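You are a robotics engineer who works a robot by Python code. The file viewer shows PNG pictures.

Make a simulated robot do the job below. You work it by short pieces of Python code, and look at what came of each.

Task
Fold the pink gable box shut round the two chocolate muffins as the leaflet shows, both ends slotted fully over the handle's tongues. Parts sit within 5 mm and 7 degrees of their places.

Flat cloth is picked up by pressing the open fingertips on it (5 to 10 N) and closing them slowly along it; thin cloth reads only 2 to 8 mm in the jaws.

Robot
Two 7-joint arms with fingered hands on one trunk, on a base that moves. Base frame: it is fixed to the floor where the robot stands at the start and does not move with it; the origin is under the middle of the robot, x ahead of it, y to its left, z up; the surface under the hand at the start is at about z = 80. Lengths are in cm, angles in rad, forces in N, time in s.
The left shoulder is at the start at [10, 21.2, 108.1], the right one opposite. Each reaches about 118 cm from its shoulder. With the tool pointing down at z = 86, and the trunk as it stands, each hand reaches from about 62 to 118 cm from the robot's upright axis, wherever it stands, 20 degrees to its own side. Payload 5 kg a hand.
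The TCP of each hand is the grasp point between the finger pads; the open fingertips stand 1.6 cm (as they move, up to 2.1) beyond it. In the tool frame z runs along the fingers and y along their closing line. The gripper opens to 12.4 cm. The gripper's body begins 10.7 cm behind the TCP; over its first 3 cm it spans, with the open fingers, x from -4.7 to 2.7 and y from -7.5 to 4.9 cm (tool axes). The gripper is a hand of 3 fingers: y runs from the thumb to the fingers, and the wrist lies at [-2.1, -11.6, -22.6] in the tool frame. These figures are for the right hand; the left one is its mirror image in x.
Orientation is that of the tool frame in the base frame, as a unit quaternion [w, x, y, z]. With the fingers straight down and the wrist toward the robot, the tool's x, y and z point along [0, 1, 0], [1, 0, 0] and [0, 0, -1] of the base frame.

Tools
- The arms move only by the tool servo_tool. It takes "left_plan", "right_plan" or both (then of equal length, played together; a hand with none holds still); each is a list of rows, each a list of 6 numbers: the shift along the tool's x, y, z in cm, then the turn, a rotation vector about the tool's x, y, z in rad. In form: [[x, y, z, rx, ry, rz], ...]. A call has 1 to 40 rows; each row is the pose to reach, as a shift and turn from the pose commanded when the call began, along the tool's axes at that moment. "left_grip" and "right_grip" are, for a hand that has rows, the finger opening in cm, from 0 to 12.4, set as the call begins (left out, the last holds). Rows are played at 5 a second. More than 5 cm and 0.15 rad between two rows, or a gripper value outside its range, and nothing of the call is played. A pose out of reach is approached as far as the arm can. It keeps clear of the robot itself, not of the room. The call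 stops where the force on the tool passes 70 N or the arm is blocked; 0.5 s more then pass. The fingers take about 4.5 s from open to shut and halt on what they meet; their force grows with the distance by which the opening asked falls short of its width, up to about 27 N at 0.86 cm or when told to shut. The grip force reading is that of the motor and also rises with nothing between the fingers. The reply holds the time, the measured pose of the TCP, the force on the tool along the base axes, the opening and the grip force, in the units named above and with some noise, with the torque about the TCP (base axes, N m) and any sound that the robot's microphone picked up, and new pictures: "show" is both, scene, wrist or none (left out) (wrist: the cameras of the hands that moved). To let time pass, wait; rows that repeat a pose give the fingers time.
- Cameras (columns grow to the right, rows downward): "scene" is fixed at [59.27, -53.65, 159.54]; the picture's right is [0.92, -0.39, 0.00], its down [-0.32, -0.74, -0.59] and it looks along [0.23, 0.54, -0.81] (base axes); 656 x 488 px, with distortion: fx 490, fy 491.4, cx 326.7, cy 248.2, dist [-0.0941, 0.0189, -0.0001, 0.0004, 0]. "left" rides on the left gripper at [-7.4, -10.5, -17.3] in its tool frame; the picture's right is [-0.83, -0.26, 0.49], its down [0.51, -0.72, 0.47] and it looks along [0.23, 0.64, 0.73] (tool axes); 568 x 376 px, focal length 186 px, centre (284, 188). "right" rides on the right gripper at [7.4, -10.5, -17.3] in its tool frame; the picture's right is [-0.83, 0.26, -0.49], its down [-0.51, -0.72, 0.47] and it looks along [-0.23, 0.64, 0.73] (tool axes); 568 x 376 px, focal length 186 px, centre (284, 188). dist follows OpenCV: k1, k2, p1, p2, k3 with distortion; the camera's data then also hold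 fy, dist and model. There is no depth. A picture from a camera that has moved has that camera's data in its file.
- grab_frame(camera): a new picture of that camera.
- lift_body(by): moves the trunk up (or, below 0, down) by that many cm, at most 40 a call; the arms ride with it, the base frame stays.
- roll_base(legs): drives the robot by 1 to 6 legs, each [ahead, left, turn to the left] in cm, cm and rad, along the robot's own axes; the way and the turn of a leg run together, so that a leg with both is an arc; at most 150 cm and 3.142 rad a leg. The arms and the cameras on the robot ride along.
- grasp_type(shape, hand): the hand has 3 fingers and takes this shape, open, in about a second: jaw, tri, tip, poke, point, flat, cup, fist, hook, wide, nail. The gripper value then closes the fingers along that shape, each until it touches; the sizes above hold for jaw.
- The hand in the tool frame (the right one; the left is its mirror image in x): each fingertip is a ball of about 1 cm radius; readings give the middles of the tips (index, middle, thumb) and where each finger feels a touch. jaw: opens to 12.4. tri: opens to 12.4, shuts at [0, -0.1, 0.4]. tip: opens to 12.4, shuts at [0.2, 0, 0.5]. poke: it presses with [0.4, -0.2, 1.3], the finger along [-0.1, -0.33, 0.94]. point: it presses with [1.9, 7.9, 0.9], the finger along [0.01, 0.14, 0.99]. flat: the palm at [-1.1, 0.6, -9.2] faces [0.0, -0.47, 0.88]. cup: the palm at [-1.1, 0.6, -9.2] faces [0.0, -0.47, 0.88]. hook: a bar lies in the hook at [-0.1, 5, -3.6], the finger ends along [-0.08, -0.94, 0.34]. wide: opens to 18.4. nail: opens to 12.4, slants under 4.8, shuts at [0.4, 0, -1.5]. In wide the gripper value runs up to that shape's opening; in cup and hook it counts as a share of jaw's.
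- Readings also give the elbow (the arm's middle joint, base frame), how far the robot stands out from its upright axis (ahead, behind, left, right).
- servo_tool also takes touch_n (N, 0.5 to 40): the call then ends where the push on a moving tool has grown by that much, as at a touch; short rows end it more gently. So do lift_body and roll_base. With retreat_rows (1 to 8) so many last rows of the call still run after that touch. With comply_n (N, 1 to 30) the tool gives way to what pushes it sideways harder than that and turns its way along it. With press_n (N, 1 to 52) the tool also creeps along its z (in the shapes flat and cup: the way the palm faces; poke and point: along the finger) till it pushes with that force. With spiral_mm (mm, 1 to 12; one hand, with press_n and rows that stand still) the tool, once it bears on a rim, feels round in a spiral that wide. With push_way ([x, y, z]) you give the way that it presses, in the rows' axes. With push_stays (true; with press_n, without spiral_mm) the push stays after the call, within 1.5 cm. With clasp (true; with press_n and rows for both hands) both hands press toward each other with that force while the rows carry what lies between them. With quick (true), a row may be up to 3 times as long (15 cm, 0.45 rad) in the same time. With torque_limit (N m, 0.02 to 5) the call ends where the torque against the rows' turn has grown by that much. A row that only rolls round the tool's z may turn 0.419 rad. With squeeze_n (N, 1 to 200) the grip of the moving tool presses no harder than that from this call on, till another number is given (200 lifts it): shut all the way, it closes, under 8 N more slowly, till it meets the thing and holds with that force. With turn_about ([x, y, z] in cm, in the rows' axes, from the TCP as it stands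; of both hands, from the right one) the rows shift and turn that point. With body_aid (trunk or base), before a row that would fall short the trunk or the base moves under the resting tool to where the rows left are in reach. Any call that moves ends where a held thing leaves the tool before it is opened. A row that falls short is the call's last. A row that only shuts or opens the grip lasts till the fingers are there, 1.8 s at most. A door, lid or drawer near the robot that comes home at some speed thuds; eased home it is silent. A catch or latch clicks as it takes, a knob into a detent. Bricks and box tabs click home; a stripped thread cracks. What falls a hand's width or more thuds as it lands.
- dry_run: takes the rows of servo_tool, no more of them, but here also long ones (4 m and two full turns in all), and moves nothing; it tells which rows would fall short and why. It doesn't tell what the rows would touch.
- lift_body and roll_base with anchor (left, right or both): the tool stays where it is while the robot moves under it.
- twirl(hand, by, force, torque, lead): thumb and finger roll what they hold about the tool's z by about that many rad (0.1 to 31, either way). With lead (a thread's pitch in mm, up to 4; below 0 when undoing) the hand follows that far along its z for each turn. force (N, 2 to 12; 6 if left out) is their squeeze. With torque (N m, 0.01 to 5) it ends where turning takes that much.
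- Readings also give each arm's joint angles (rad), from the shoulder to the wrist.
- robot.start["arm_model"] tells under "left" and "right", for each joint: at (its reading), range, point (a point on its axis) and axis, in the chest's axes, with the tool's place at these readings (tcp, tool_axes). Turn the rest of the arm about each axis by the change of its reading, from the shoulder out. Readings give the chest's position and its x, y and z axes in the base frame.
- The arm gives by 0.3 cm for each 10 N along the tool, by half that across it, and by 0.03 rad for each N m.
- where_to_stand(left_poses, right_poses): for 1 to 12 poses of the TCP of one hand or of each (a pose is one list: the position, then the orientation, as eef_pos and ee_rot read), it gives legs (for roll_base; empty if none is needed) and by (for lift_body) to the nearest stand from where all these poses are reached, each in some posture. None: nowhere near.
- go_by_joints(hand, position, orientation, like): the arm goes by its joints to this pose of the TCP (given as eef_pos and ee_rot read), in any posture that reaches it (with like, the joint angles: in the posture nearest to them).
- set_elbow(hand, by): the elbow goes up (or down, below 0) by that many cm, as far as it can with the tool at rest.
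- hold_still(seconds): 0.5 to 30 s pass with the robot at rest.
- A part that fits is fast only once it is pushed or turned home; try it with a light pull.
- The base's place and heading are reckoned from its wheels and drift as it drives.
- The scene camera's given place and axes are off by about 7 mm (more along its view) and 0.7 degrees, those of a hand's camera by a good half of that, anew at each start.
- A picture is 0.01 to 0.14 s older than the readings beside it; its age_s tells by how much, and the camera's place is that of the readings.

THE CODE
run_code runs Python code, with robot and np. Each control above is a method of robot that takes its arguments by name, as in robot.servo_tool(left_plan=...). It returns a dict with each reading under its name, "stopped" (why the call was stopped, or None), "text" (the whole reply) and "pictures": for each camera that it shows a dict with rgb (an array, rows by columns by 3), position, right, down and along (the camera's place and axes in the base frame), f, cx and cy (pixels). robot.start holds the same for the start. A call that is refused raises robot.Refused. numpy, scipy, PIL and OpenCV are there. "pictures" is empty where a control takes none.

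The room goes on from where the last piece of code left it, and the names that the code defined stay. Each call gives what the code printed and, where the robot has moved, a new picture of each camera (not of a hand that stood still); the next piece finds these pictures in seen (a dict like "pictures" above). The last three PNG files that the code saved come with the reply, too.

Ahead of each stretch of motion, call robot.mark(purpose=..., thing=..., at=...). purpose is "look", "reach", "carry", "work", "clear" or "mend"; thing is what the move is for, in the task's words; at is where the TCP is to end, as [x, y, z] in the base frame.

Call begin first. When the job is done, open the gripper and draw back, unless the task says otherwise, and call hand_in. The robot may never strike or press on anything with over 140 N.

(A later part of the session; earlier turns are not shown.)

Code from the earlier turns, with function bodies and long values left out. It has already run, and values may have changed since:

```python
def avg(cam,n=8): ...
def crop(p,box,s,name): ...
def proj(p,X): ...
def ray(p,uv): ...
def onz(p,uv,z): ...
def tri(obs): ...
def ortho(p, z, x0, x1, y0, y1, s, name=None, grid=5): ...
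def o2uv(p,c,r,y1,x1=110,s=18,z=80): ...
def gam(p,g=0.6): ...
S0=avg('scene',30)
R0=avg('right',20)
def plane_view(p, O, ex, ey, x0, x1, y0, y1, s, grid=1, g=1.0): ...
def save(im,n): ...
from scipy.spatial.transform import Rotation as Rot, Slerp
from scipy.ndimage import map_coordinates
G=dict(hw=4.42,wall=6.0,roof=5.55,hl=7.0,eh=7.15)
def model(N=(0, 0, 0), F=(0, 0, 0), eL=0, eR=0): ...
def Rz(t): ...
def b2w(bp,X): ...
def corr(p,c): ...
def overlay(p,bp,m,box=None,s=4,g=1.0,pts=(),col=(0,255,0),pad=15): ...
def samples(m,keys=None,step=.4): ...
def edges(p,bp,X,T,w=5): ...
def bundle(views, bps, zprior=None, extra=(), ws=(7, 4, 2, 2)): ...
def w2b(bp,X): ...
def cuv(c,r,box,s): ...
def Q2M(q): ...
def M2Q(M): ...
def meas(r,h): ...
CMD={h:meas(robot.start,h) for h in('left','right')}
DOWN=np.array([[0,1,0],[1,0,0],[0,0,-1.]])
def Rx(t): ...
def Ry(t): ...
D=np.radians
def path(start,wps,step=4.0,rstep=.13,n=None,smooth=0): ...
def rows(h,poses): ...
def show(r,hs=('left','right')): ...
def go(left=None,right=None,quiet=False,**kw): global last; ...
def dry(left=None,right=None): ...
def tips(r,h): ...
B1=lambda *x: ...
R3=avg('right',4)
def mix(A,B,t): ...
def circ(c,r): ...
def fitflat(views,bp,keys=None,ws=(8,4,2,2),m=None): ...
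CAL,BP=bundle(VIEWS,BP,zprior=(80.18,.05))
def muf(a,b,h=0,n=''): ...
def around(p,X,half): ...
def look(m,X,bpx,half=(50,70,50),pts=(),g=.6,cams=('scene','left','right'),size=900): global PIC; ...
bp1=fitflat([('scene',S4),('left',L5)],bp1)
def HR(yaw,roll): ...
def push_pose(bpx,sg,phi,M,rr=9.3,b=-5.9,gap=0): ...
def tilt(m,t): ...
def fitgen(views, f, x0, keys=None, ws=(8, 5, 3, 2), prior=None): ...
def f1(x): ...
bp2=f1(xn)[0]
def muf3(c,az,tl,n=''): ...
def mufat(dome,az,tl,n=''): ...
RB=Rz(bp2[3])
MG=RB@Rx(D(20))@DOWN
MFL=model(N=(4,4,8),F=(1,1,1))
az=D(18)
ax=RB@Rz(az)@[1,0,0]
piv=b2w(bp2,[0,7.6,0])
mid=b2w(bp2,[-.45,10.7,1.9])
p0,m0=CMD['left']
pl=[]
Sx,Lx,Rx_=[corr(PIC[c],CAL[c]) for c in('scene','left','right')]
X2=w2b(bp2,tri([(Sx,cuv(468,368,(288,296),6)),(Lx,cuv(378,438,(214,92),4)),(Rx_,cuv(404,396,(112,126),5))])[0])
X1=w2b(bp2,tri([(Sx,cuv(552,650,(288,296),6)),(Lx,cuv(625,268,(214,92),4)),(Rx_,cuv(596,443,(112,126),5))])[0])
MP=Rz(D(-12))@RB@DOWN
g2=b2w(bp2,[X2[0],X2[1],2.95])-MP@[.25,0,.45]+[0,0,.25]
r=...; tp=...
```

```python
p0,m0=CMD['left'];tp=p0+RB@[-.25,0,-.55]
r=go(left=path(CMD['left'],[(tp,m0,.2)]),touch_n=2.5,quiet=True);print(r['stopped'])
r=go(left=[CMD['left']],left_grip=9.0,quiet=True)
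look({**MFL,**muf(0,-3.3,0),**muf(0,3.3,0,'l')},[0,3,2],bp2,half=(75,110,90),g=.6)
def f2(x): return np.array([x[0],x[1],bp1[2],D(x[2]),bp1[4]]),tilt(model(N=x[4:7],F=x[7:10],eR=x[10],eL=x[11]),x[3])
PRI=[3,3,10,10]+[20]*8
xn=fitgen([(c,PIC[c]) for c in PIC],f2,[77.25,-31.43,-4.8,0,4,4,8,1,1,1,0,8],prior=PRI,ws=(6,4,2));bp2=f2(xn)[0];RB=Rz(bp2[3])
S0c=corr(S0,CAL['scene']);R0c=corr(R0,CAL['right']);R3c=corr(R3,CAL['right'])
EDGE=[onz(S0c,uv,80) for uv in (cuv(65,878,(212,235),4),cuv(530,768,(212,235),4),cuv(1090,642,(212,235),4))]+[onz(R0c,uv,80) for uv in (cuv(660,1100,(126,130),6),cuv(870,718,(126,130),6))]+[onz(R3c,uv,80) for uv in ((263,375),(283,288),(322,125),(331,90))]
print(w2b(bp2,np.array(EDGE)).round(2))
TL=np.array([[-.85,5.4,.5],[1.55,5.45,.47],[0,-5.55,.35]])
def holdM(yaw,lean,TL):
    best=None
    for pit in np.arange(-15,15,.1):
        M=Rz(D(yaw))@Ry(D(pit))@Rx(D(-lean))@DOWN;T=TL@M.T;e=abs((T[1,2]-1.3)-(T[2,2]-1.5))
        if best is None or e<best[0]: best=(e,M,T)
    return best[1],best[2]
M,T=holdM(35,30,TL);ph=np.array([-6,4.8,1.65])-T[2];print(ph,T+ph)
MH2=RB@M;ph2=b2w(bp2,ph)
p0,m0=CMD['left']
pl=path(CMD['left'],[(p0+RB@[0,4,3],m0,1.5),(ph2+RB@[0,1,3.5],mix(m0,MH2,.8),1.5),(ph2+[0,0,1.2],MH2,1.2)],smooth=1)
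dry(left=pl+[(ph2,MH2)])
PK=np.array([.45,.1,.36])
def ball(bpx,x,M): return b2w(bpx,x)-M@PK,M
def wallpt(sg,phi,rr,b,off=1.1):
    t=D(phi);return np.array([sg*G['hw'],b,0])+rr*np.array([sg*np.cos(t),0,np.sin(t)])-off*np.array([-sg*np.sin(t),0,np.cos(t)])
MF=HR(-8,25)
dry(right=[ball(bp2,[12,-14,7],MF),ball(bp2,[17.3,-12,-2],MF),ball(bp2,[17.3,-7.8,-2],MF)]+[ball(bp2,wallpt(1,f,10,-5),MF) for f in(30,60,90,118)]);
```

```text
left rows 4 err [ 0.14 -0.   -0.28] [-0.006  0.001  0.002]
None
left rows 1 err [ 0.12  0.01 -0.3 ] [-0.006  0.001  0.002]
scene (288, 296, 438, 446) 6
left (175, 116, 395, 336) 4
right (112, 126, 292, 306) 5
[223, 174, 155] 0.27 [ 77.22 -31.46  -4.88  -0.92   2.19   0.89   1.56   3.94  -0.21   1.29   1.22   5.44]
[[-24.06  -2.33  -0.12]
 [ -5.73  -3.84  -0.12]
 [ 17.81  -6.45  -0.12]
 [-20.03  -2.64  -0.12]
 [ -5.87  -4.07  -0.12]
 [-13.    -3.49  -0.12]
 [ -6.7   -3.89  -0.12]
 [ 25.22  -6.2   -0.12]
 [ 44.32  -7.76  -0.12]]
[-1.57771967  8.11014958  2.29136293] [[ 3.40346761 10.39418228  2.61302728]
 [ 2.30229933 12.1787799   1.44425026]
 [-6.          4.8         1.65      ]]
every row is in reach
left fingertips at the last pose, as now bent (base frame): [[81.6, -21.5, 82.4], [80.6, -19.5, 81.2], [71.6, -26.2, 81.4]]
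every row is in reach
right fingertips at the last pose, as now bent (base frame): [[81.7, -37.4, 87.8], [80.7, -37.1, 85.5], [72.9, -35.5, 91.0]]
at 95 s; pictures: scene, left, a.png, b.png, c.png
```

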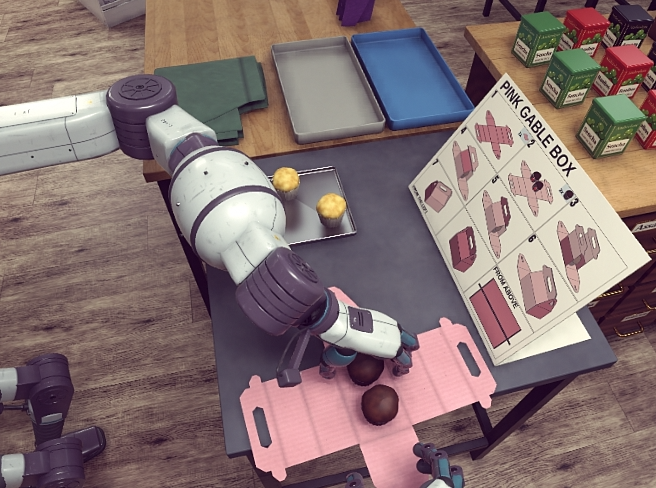

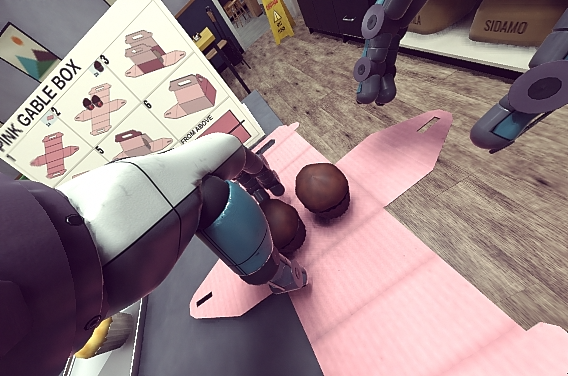

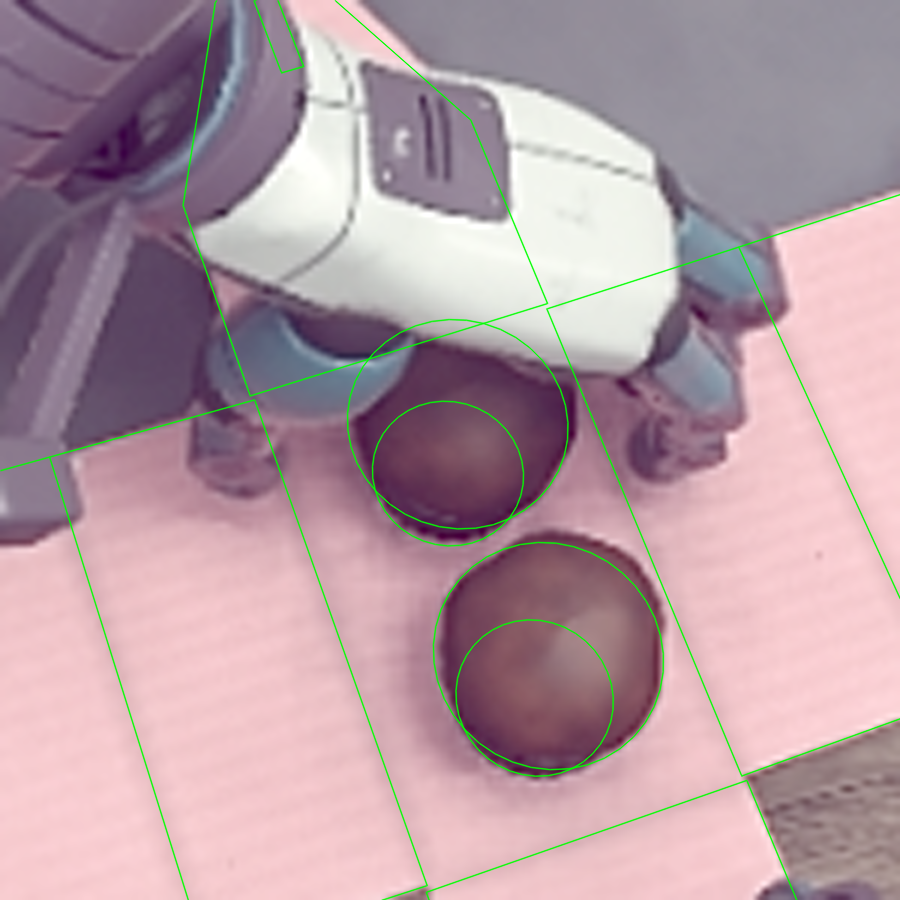

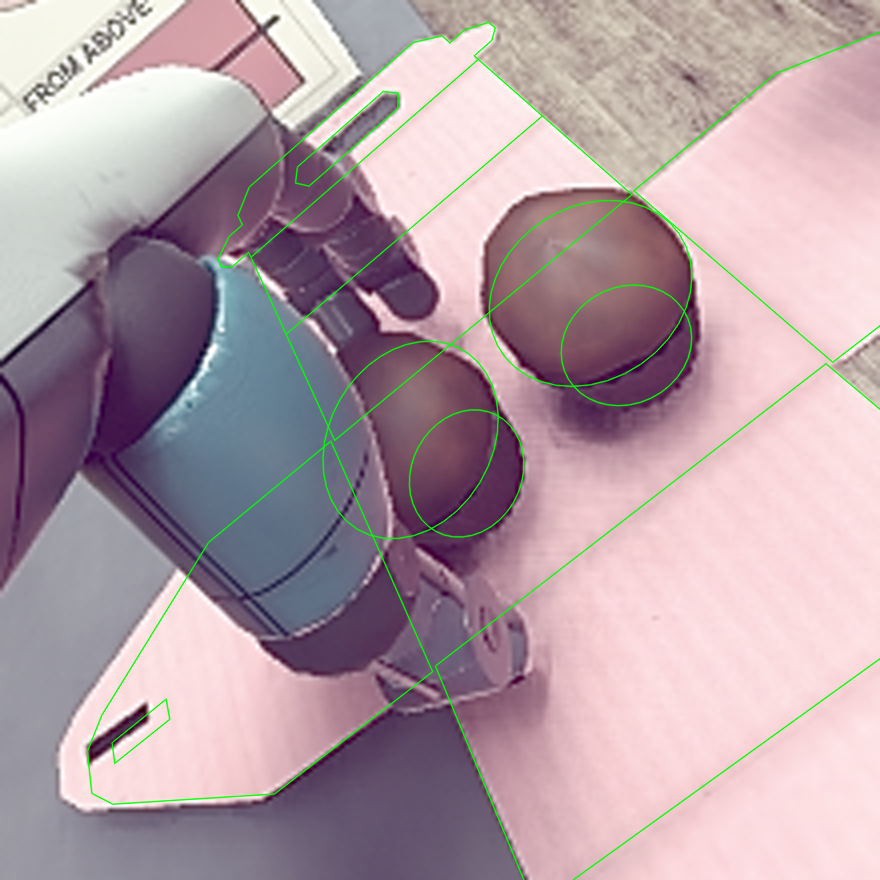

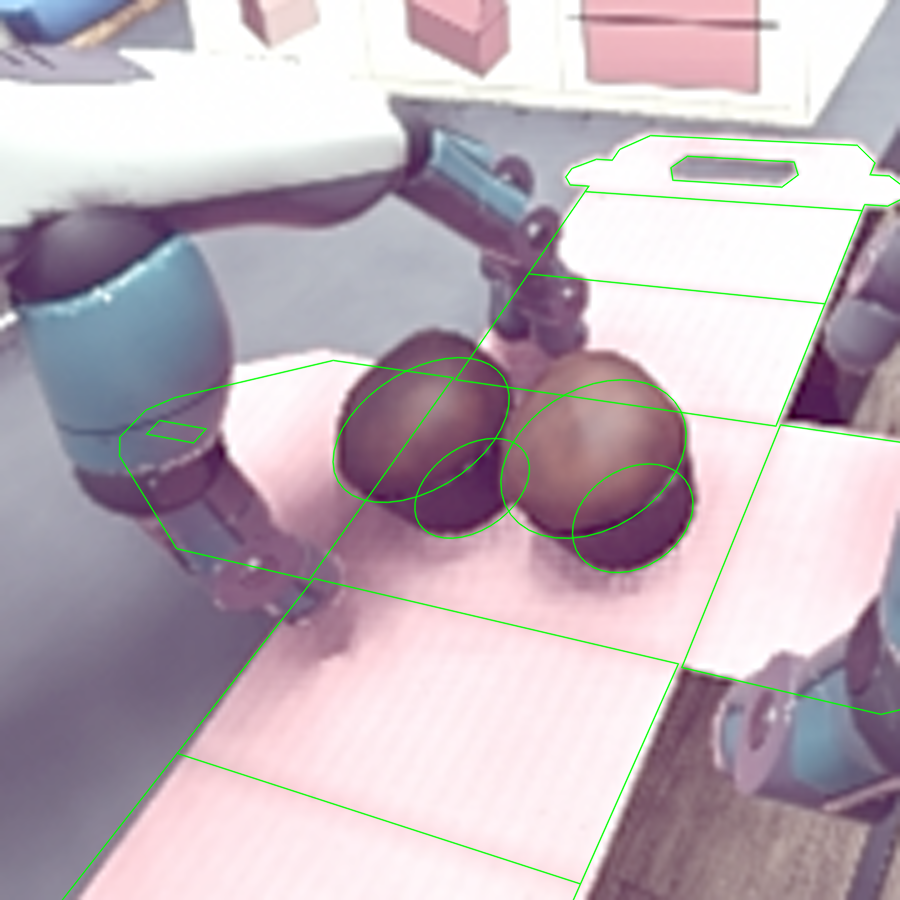

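```python
pf=ball(bp2,[17.3,-7.9,-2],MF)
robot.mark(purpose='reach',thing='pink gable box',at=pf[0].tolist())
r=robot.grasp_type(shape='poke',hand='right')
pr=path(CMD['right'],[ball(bp2,[12,-14,6],MF)+(3,),ball(bp2,[17.3,-12,-2],MF)+(2.5,),pf+(1.2,)],smooth=1)
r=go(left=pl,right=pr,quiet=True);print(r['stopped'])
r=go(left=path(CMD['left'],[(ph2+[0,0,.4],MH2,.3),(ph2-[0,0,.5],MH2,.15)]),touch_n=3,quiet=True)
r=go(left=[CMD['left']]*5,press_n=10,push_way=(CMD['left'][1].T@[0,0,-1]).tolist(),push_stays=True);show(r,['right'])
print(w2b(bp2,tips(r,'left')),w2b(bp2,tips(r,'right')))
look({**model(),**muf(0,-3.3,0),**muf(0,3.3,0,'l')},[6,0,2],bp2,half=(120,120,120),g=.6)
```

```text
left rows 16 err [ 0.06 -0.11 -0.31] [-0.     0.002  0.001]
right rows 16 err [ 0.07  0.06 -0.07] [-0.002  0.005  0.007]
None
left rows 9 err [-0.09  0.01  0.44] [ 0.005 -0.     0.003]
left rows 5 err [ 0.03  0.02 -0.14] [-0.002 -0.002 -0.006]
t 103.4 stopped: None
  left_eef_pos: [76.28, -23.26, 82.19]
  left_ee_rot: [0.239, 0.49, 0.832, -0.102]
  left_wrist_force: [-0.2, 2.0, 9.9]
  left_mean force: [0.03, 0.36, 8.24]
  left_still pressing with: 10
  left_moment: [0.16, -0.11, -0.1]
  left_finger_gap: 9.27
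  left_gripper_force: 3.8
  left_shape: jaw
  left_fingertips: [[-0.92, 5.41, 0.5], [1.47, 5.39, 0.53], [-0.03, -5.59, 0.43]]
  left_touch: [-, [2.12, 5.39, 1.59], [0.79, -6.2, 1.52]]
  left_joint angles: [1.902, 0.166, -1.431, 1.785, 0.429, -1.651, 2.162]
  left_elbow: [55.35, 25.57, 94.22]
  left joints allow a turn about the tool's z of: [5.585, -1.047]
  chest position: [8.33, 0.12, 109.54]
t 103.4 stopped: None
  right_eef_pos: [93.22, -40.99, 77.82]
  right_ee_rot: [-0.552, 0.636, 0.311, 0.442]
  right_wrist_force: [-0.1, 0.0, 0.0]
  right_mean force: [0.1, 0.02, 0.08]
  right_moment: [-0.01, -0.01, -0.02]
  right_finger_gap: 0.0
  right_gripper_force: 0.0
  right_shape: poke
  right_fingertips: [[0.38, 0.23, 0.38], [-1.18, -0.5, -5.57], [0.83, -0.4, -4.98]]
  right_joint angles: [1.23, 0.66, -0.148, 1.073, -1.326, 1.007, -2.473]
  right_elbow: [34.35, -50.04, 78.87]
  left joints allow a turn about the tool's z of: [5.585, -1.047]
  chest position: [8.33, 0.12, 109.54]
[[ 3.41696005 10.38154335  2.46522098]
 [ 2.28186048 12.11329123  1.24057673]
 [-6.09011432  4.7444272   1.36624067]] [[ 17.28385262  -7.8605399   -2.06302563]
 [ 15.15417914 -13.61550933  -3.16263011]
 [ 16.17995001 -13.15374041  -1.37670157]]
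scene (284, 248, 524, 488) 3
left (237, 75, 477, 315) 3
right (100, 136, 340, 376) 3
at 103 s; pictures: scene, right, left, a.png, b.png, c.png
```

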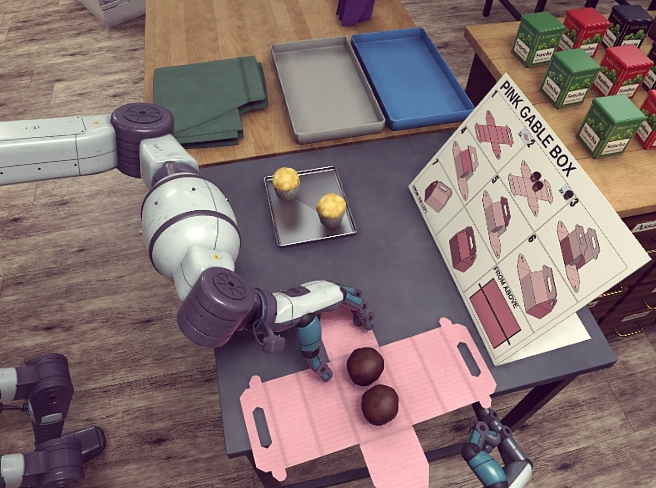

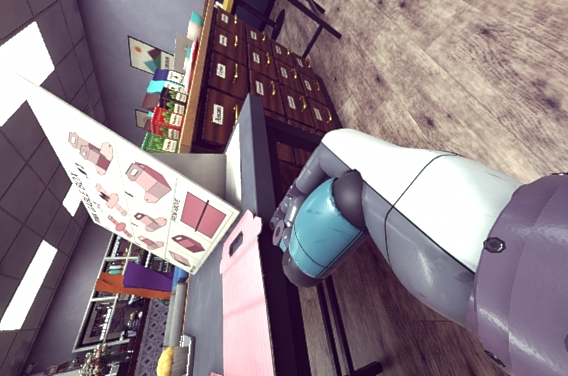

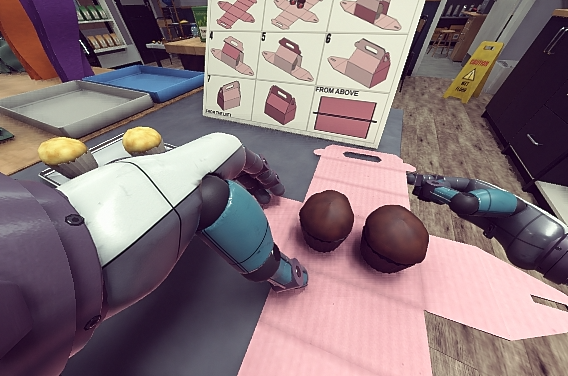

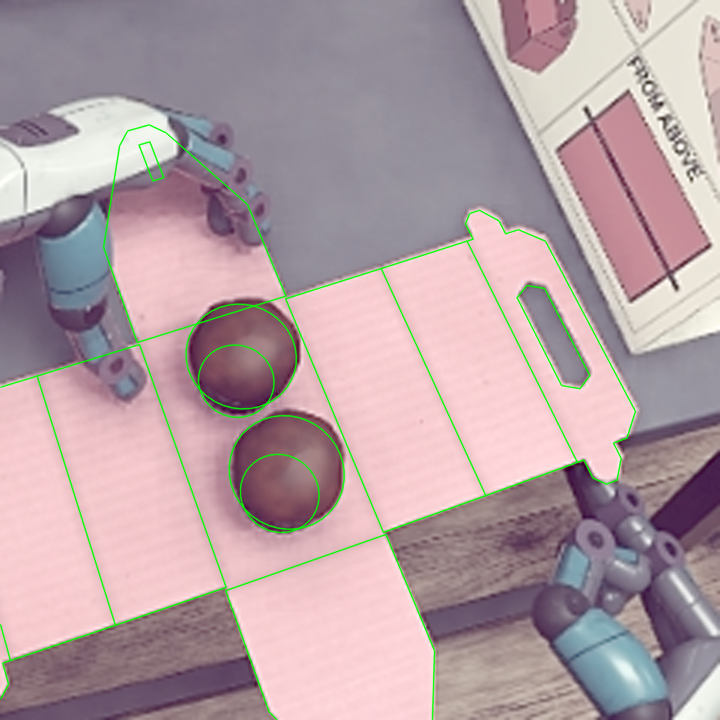

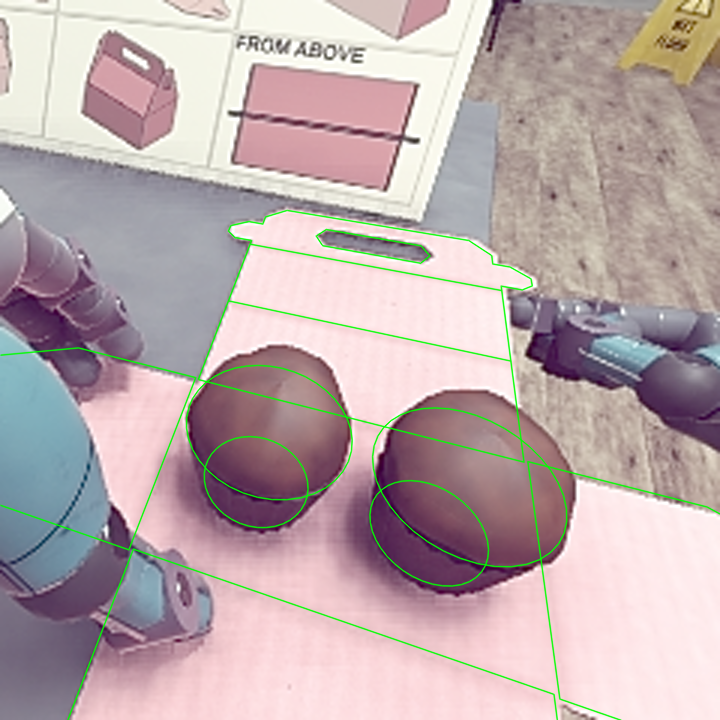

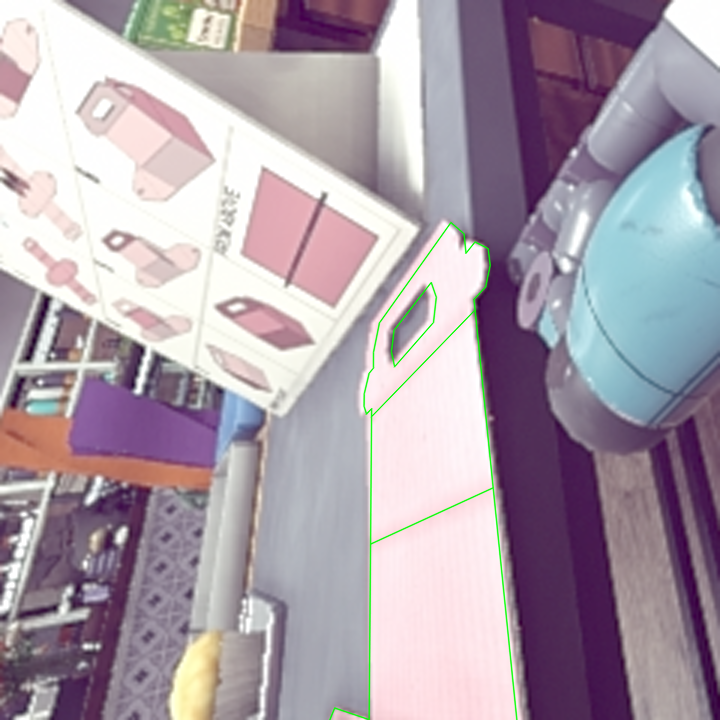

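```python
MF2=HR(0,20)
robot.mark(purpose='work',thing='pink gable box',at=ball(bp2,wallpt(1,110,9.3,-5.7),MF2)[0].tolist())
def farpose(f): return ball(bp2,wallpt(1,f,np.interp(f,[0,20,60],[12.9,12.6,9.3]),np.interp(f,[0,12,24],[-7.8,-7.8,-5.8])),mix(MF,MF2,np.clip((f-12)/20,0,1)))
r=go(right=[farpose(f) for f in[-1,2,5,8,11,14,17,20,24,28,33,38,43]],touch_n=5)
print(r['left_wrist_force'],r.get('left_touch'))
PIC={c:avg(c,3) for c in PIC}
xn=fitgen([(c,PIC[c]) for c in PIC],f2,[77.22,-31.46,-4.88,0,0,0,0,38,48,48,0,0],prior=PRI,ws=(10,6,4,2))
look(f2(xn)[1],[6,0,4],f2(xn)[0],half=(120,120,120),g=.6)
```

```text
right rows 13 err [ 0.03 -0.05 -0.08] [0.002 0.004 0.007]
t 108.8 stopped: None
  right_eef_pos: [89.35, -38.69, 86.1]
  right_ee_rot: [-0.564, 0.595, 0.381, 0.427]
  right_wrist_force: [0.1, -1.5, -1.0]
  right_moment: [0.01, 0.01, 0.02]
  right_finger_gap: 0.0
  right_gripper_force: 0.0
  right_shape: poke
  right_fingertips: [[0.47, 0.1, 0.38], [-1.18, -0.5, -5.57], [0.83, -0.4, -4.98]]
  right_touch: [[0.74, -0.72, 0.43], -, -]
  right_joint angles: [1.227, 0.714, -0.131, 1.223, -1.262, 1.101, -2.461]
  right_elbow: [33.5, -52.1, 79.88]
  right joints allow a turn about the tool's z of: [1.571, -0.349]
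  chest position: [8.36, 0.1, 109.54]
[-0.3, 0.6, 9.4] [None, [2.07, 5.42, 1.51], [0.71, -6.13, 1.5]]
[265, 146, 104] 0.28 [ 77.23 -31.5   -4.8   -0.24   4.45   1.41   1.19  38.16  44.97  42.87  -0.17  -2.37]
scene (286, 248, 526, 488) 3
left (241, 64, 481, 304) 3
right (151, 136, 391, 376) 3
at 109 s; pictures: scene, right, a.png, b.png, c.png
```

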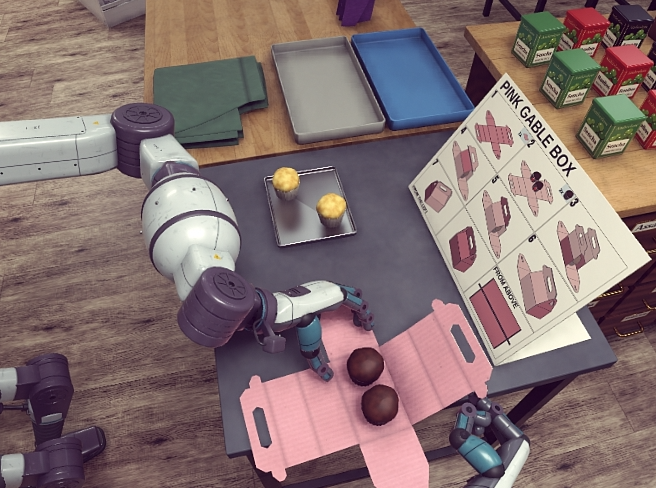

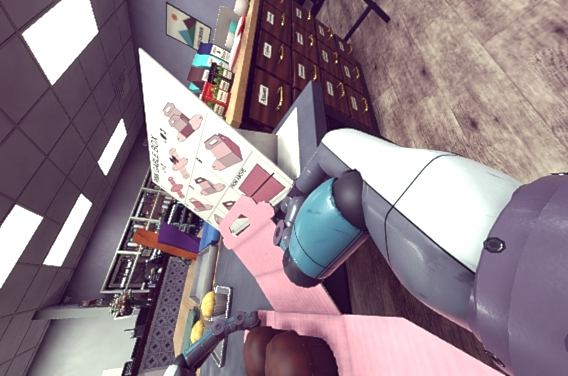

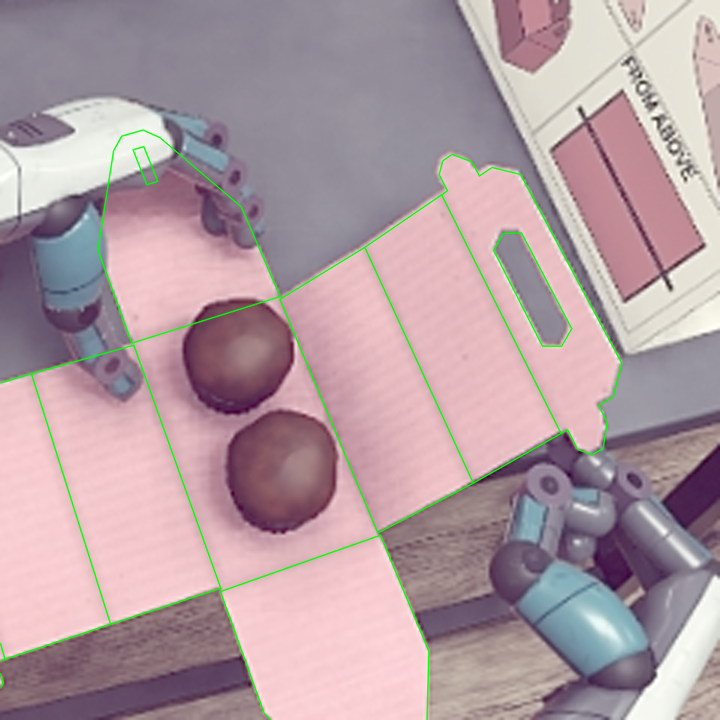

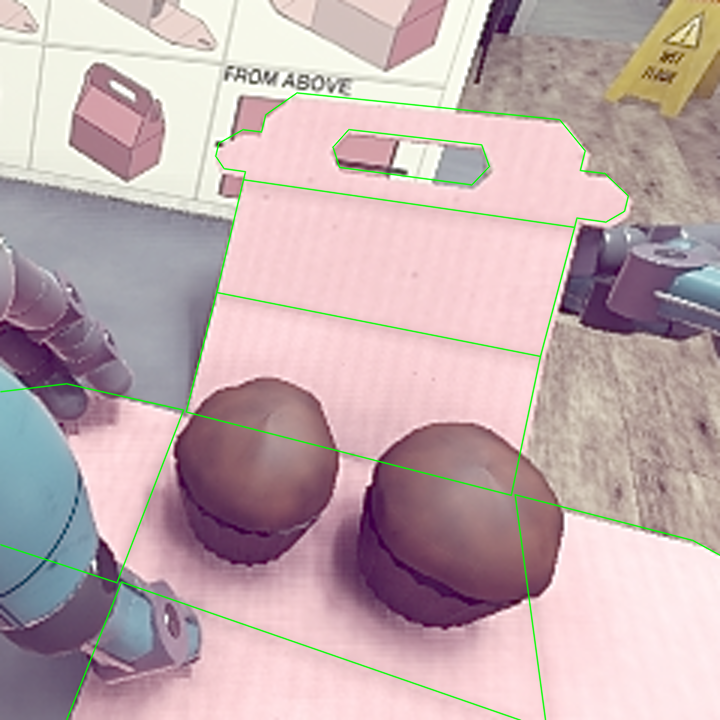

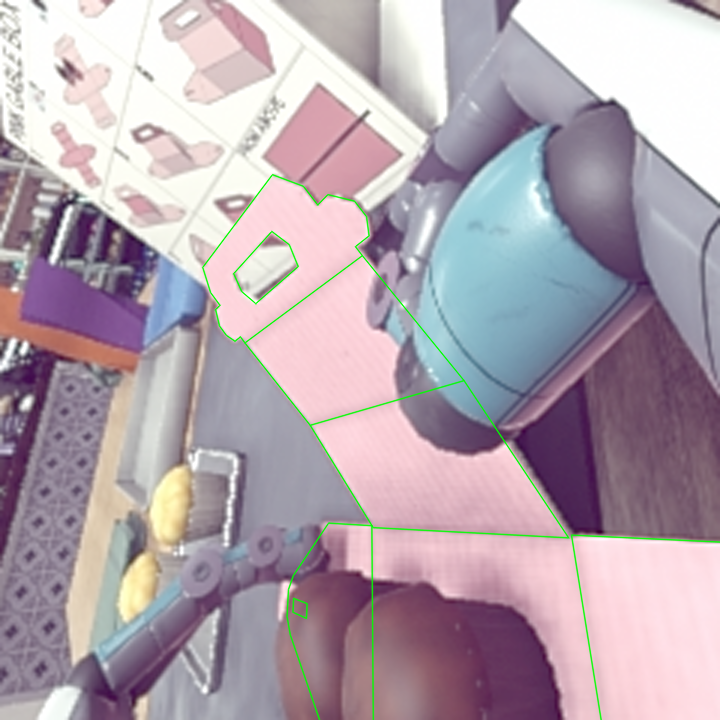

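```python
r=go(right=[farpose(f) for f in np.arange(49,111,5.5)],touch_n=6)
print(r['left_wrist_force'],r.get('left_touch'))
PIC={c:avg(c,3) for c in PIC}
xn=fitgen([(c,PIC[c]) for c in PIC],f2,[77.22,-31.46,-4.88,0,0,0,0,104,115,115,0,0],prior=PRI,ws=(10,6,4,2))
look(f2(xn)[1],[3,0,7],f2(xn)[0],half=(110,130,130),g=.6)
```

```text
right rows 12 err [ 0.09 -0.19 -0.04] [0.002 0.005 0.005]
t 113.8 stopped: None
  right_eef_pos: [78.87, -37.93, 88.76]
  right_ee_rot: [-0.564, 0.595, 0.38, 0.427]
  right_wrist_force: [0.7, -0.2, 0.6]
  right_moment: [-0.01, -0.03, 0.01]
  right_finger_gap: 0.0
  right_gripper_force: 0.0
  right_shape: poke
  right_fingertips: [[0.35, 0.2, 0.35], [-1.18, -0.5, -5.57], [0.8, -0.54, -5.07]]
  right_touch: [[-0.03, -0.52, 0.42], -, -]
  right_joint angles: [0.935, 0.834, 0.023, 1.588, -1.223, 1.019, -2.311]
  right_elbow: [22.62, -56.85, 78.74]
  right joints allow a turn about the tool's z of: [2.094, -0.524]
  chest position: [8.35, 0.1, 109.55]
[0.0, 0.5, 9.9] [None, [2.08, 5.37, 1.51], [0.67, -6.1, 1.56]]
[155, 52, 62] 0.19 [ 77.22 -31.48  -4.94   0.22   0.42   2.39   3.99 121.91  96.6  108.74  -5.12   0.94]
scene (281, 261, 501, 481) 4
left (238, 52, 498, 312) 3
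right (140, 105, 400, 365) 3
at 114 s; pictures: scene, right, a.png, b.png, c.png
```

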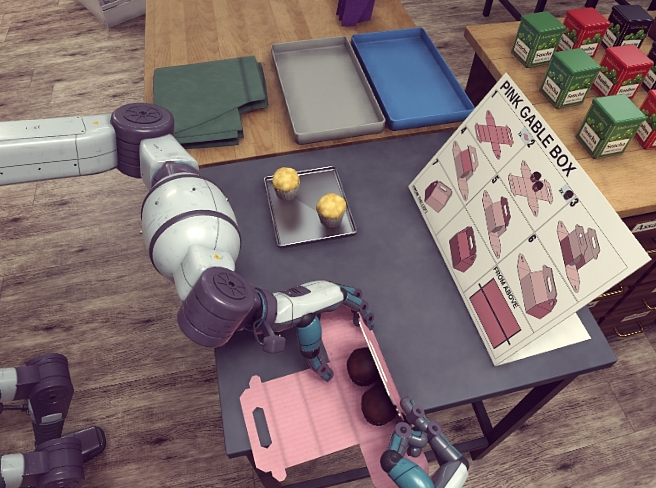

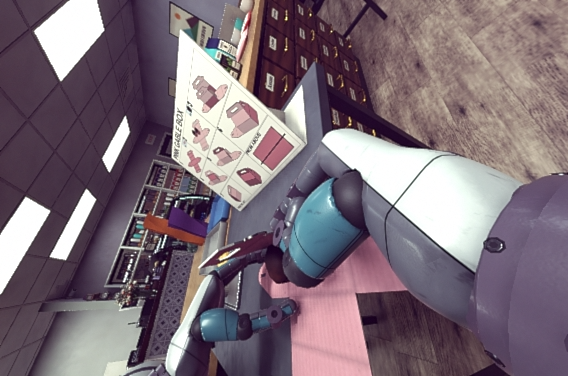

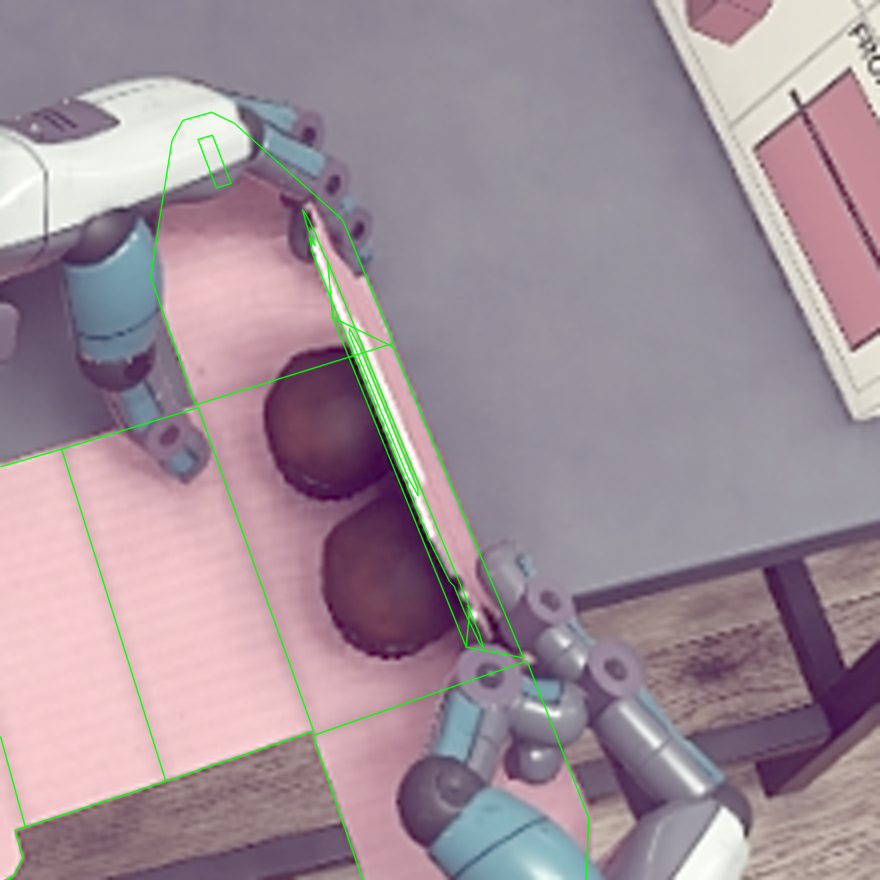

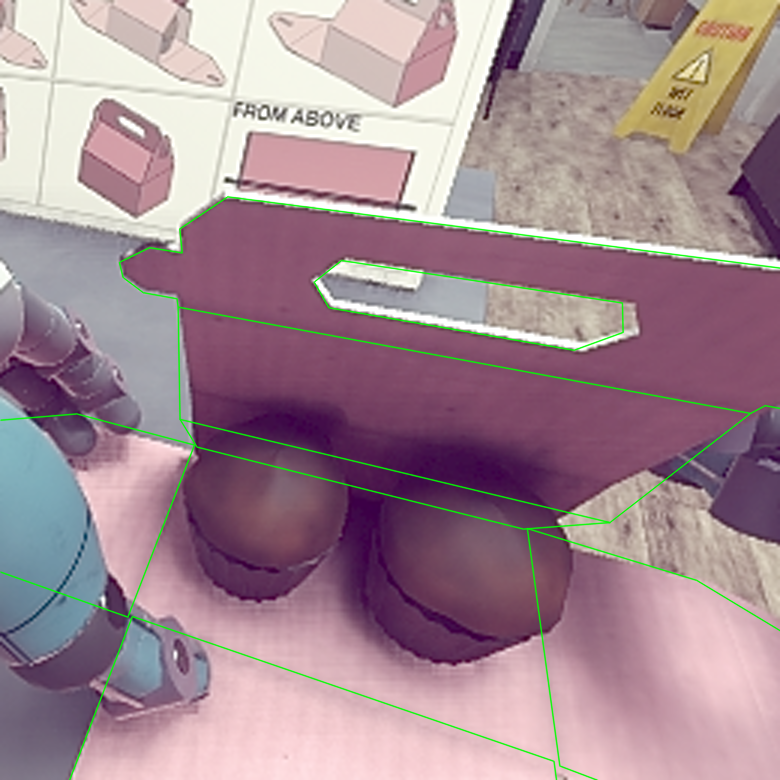

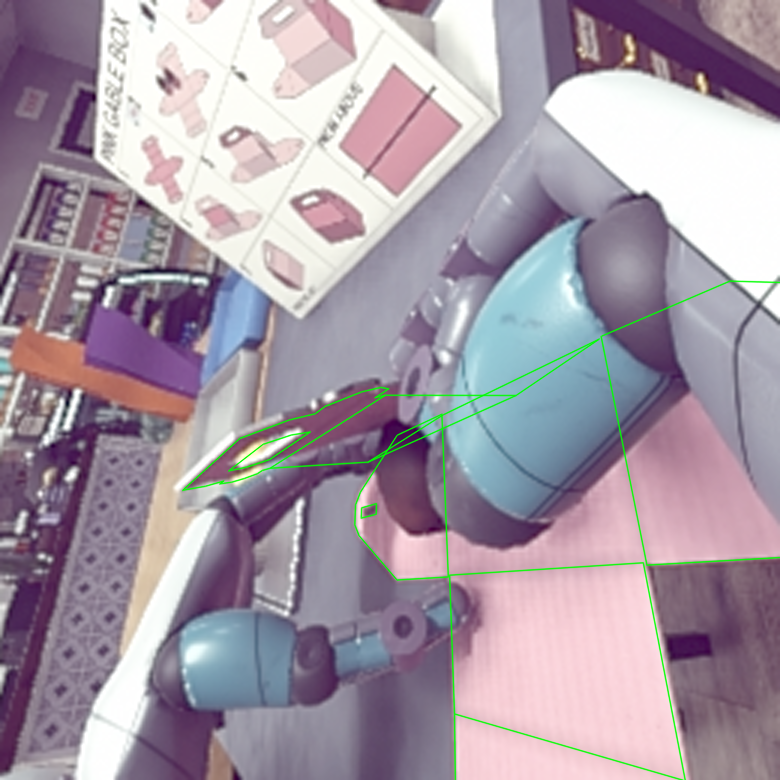

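```python
robot.mark(purpose='clear',thing='pink gable box',at=farpose(76)[0].tolist())
r=go(right=[farpose(f) for f in (111.5,107,100,92,84,76)])
def f3(x): return np.array([x[0],x[1],bp1[2],D(x[2]),bp1[4]]),model(F=[x[3],x[3]+x[4],x[3]+x[4]+x[5]],N=[x[6],x[6]+x[7],x[6]+x[7]+x[8]])
look(f3([77.22,-31.47,-4.9,85,0,0,0,0,0])[1],[3,0,7],bp2,half=(110,130,130),g=.6)
```

```text
right rows 6 err [ 0.15 -0.03 -0.1 ] [0.004 0.002 0.008]
t 115.5 stopped: None
  right_eef_pos: [84.26, -38.22, 88.33]
  right_ee_rot: [-0.565, 0.594, 0.382, 0.428]
  right_wrist_force: [-0.1, 0.2, 0.2]
  right_moment: [0.01, 0.0, -0.06]
  right_finger_gap: 0.0
  right_gripper_force: 0.0
  right_shape: poke
  right_fingertips: [[0.35, 0.2, 0.35], [-1.18, -0.5, -5.57], [0.79, -0.37, -4.98]]
  right_touch: [[0.41, -0.72, 0.5], -, -]
  right_joint angles: [1.094, 0.782, -0.066, 1.422, -1.243, 1.061, -2.365]
  right_elbow: [28.28, -54.58, 79.03]
  right joints allow a turn about the tool's z of: [1.745, -0.524]
  chest position: [8.36, 0.1, 109.54]
scene (281, 261, 501, 481) 4
left (238, 52, 498, 312) 3
right (136, 116, 396, 376) 3
at 116 s; pictures: scene, right, a.png, b.png, c.png
```

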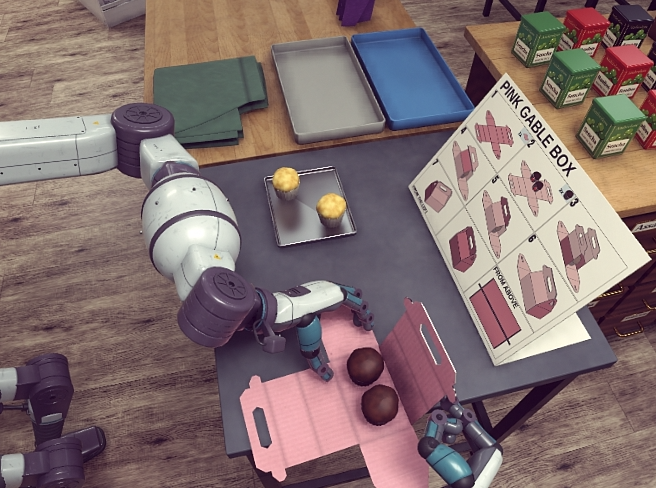

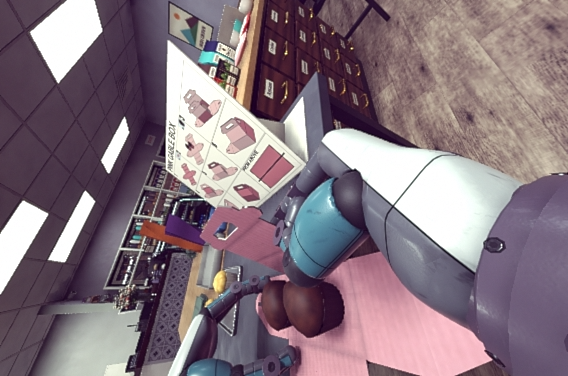

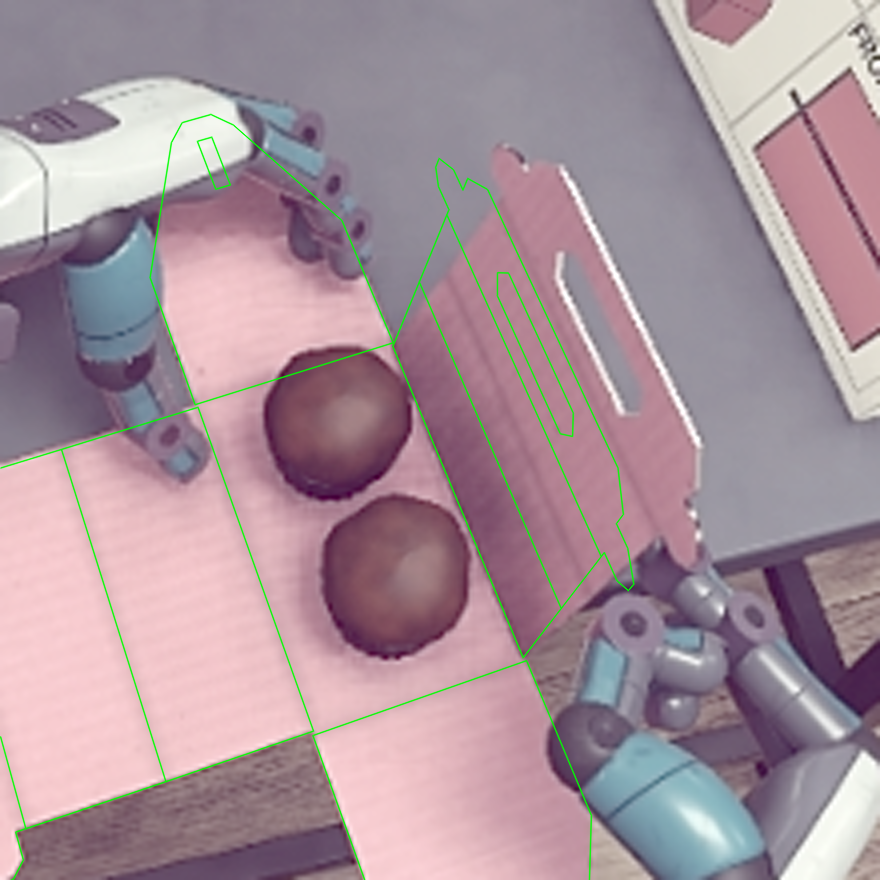

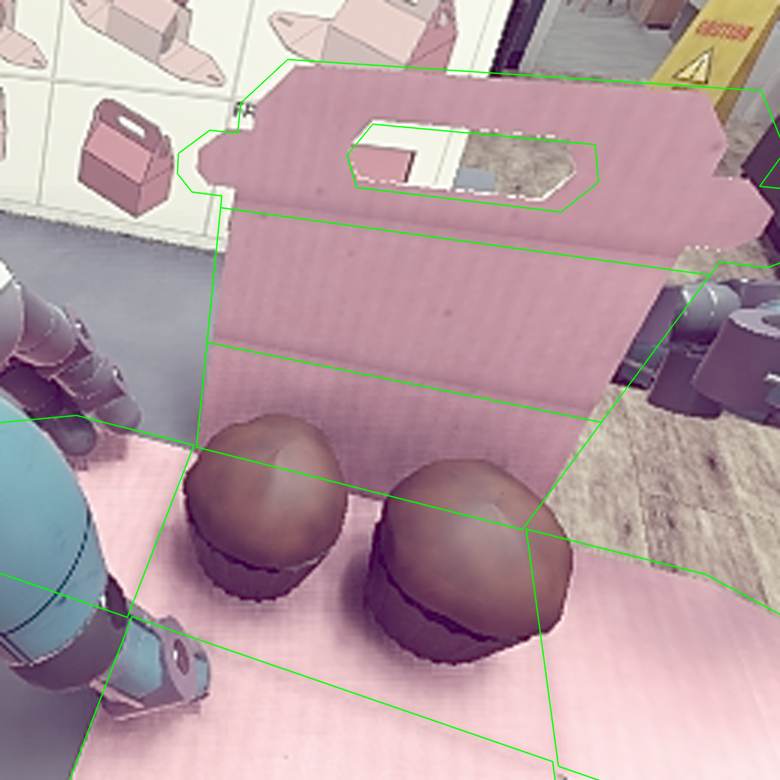

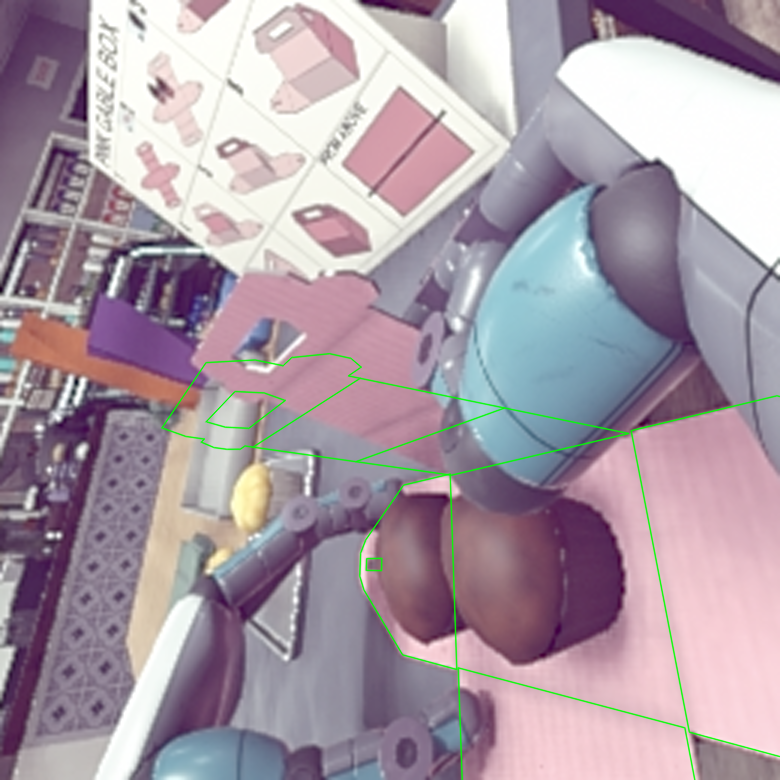

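```python
def edges(p,bp,X,T,w=5):
    uv=proj(p,b2w(bp,X));t=proj(p,b2w(bp,X+.05*T))-uv;t/=np.linalg.norm(t,axis=1)[:,None]+1e-9;n=np.stack([-t[:,1],t[:,0]],1)
    rgb=p['rgb'].astype(float);ss=np.arange(-w-2,w+2.01,.25);idx=[];E=[]
    h,wd=rgb.shape[:2]
    pink=lambda a:(a[0]>95 and a[0]-a[1]>28 and a[2]>a[1]+2) or (a[0]>235 and a[0]-a[1]>4 and a[2]>a[1]-3)
    for i in range(len(X)):
        q=uv[i]+ss[:,None]*n[i]
        if q.min()<1 or q[:,0].max()>wd-2 or q[:,1].max()>h-2: continue
        c=np.stack([map_coordinates(rgb[...,k],[q[:,1],q[:,0]],order=1) for k in range(3)],1)
        gr=np.linalg.norm(c[4:]-c[:-4],axis=1)+np.abs((c[4:]-c[:-4])@[1.5,-1.5,0]);j=np.argmax(gr[6:-6])+8
        a,b=c[j-8],c[j+8]
        if pink(a)==pink(b) or np.linalg.norm(a-b)<30 or min(a[0],b[0])<45: continue
        seg=c[j-8:j+9]@(a-b);mid=(seg[0]+seg[-1])/2;k=np.where((seg[:-1]-mid)*(seg[1:]-mid)<=0)[0]
        if len(k)!=1: continue
        k=k[0];s=ss[j-8+k]+.25*(mid-seg[k])/(seg[k+1]-seg[k])
        idx.append(i);E.append(uv[i]+s*n[i])
    return np.array(idx,int),np.array(E).reshape(-1,2),n[idx]
PR3=[.5,.5,2]+[10]*6
x3=fitgen([(c,PIC[c]) for c in PIC],f3,[77.22,-31.47,-4.9,74,0,0,0,0,0],prior=PR3,ws=(6,4,2))
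for f in (68,60,52):
    r=go(right=[farpose(f+4),farpose(f)],quiet=True)
    PIC={c:avg(c,3) for c in PIC};print(f,r.get('right_touch'))
    x3=fitgen([(c,PIC[c]) for c in PIC],f3,[77.22,-31.47,-4.9,f+1,0,0,0,0,0],prior=PR3,ws=(10,6,4,2))
    if not r.get('right_touch'): break
look(f3(x3)[1],[3,0,7],f3(x3)[0],half=(110,130,130),g=.6)
```

```text
[263, 166, 165] 0.43 [ 77.18 -31.49  -4.97  75.02  -3.67   3.02   1.42   3.05  -9.42]
right rows 2 err [-0.09  0.02 -0.22] [0.003 0.003 0.009]
68 None
[271, 173, 145] 0.46 [ 77.22 -31.51  -5.12  71.53 -11.85   7.28   1.65   0.21  -1.  ]
scene (281, 261, 501, 481) 4
left (239, 52, 499, 312) 3
right (131, 116, 391, 376) 3
at 116 s; pictures: scene, right, a.png, b.png, c.png
```

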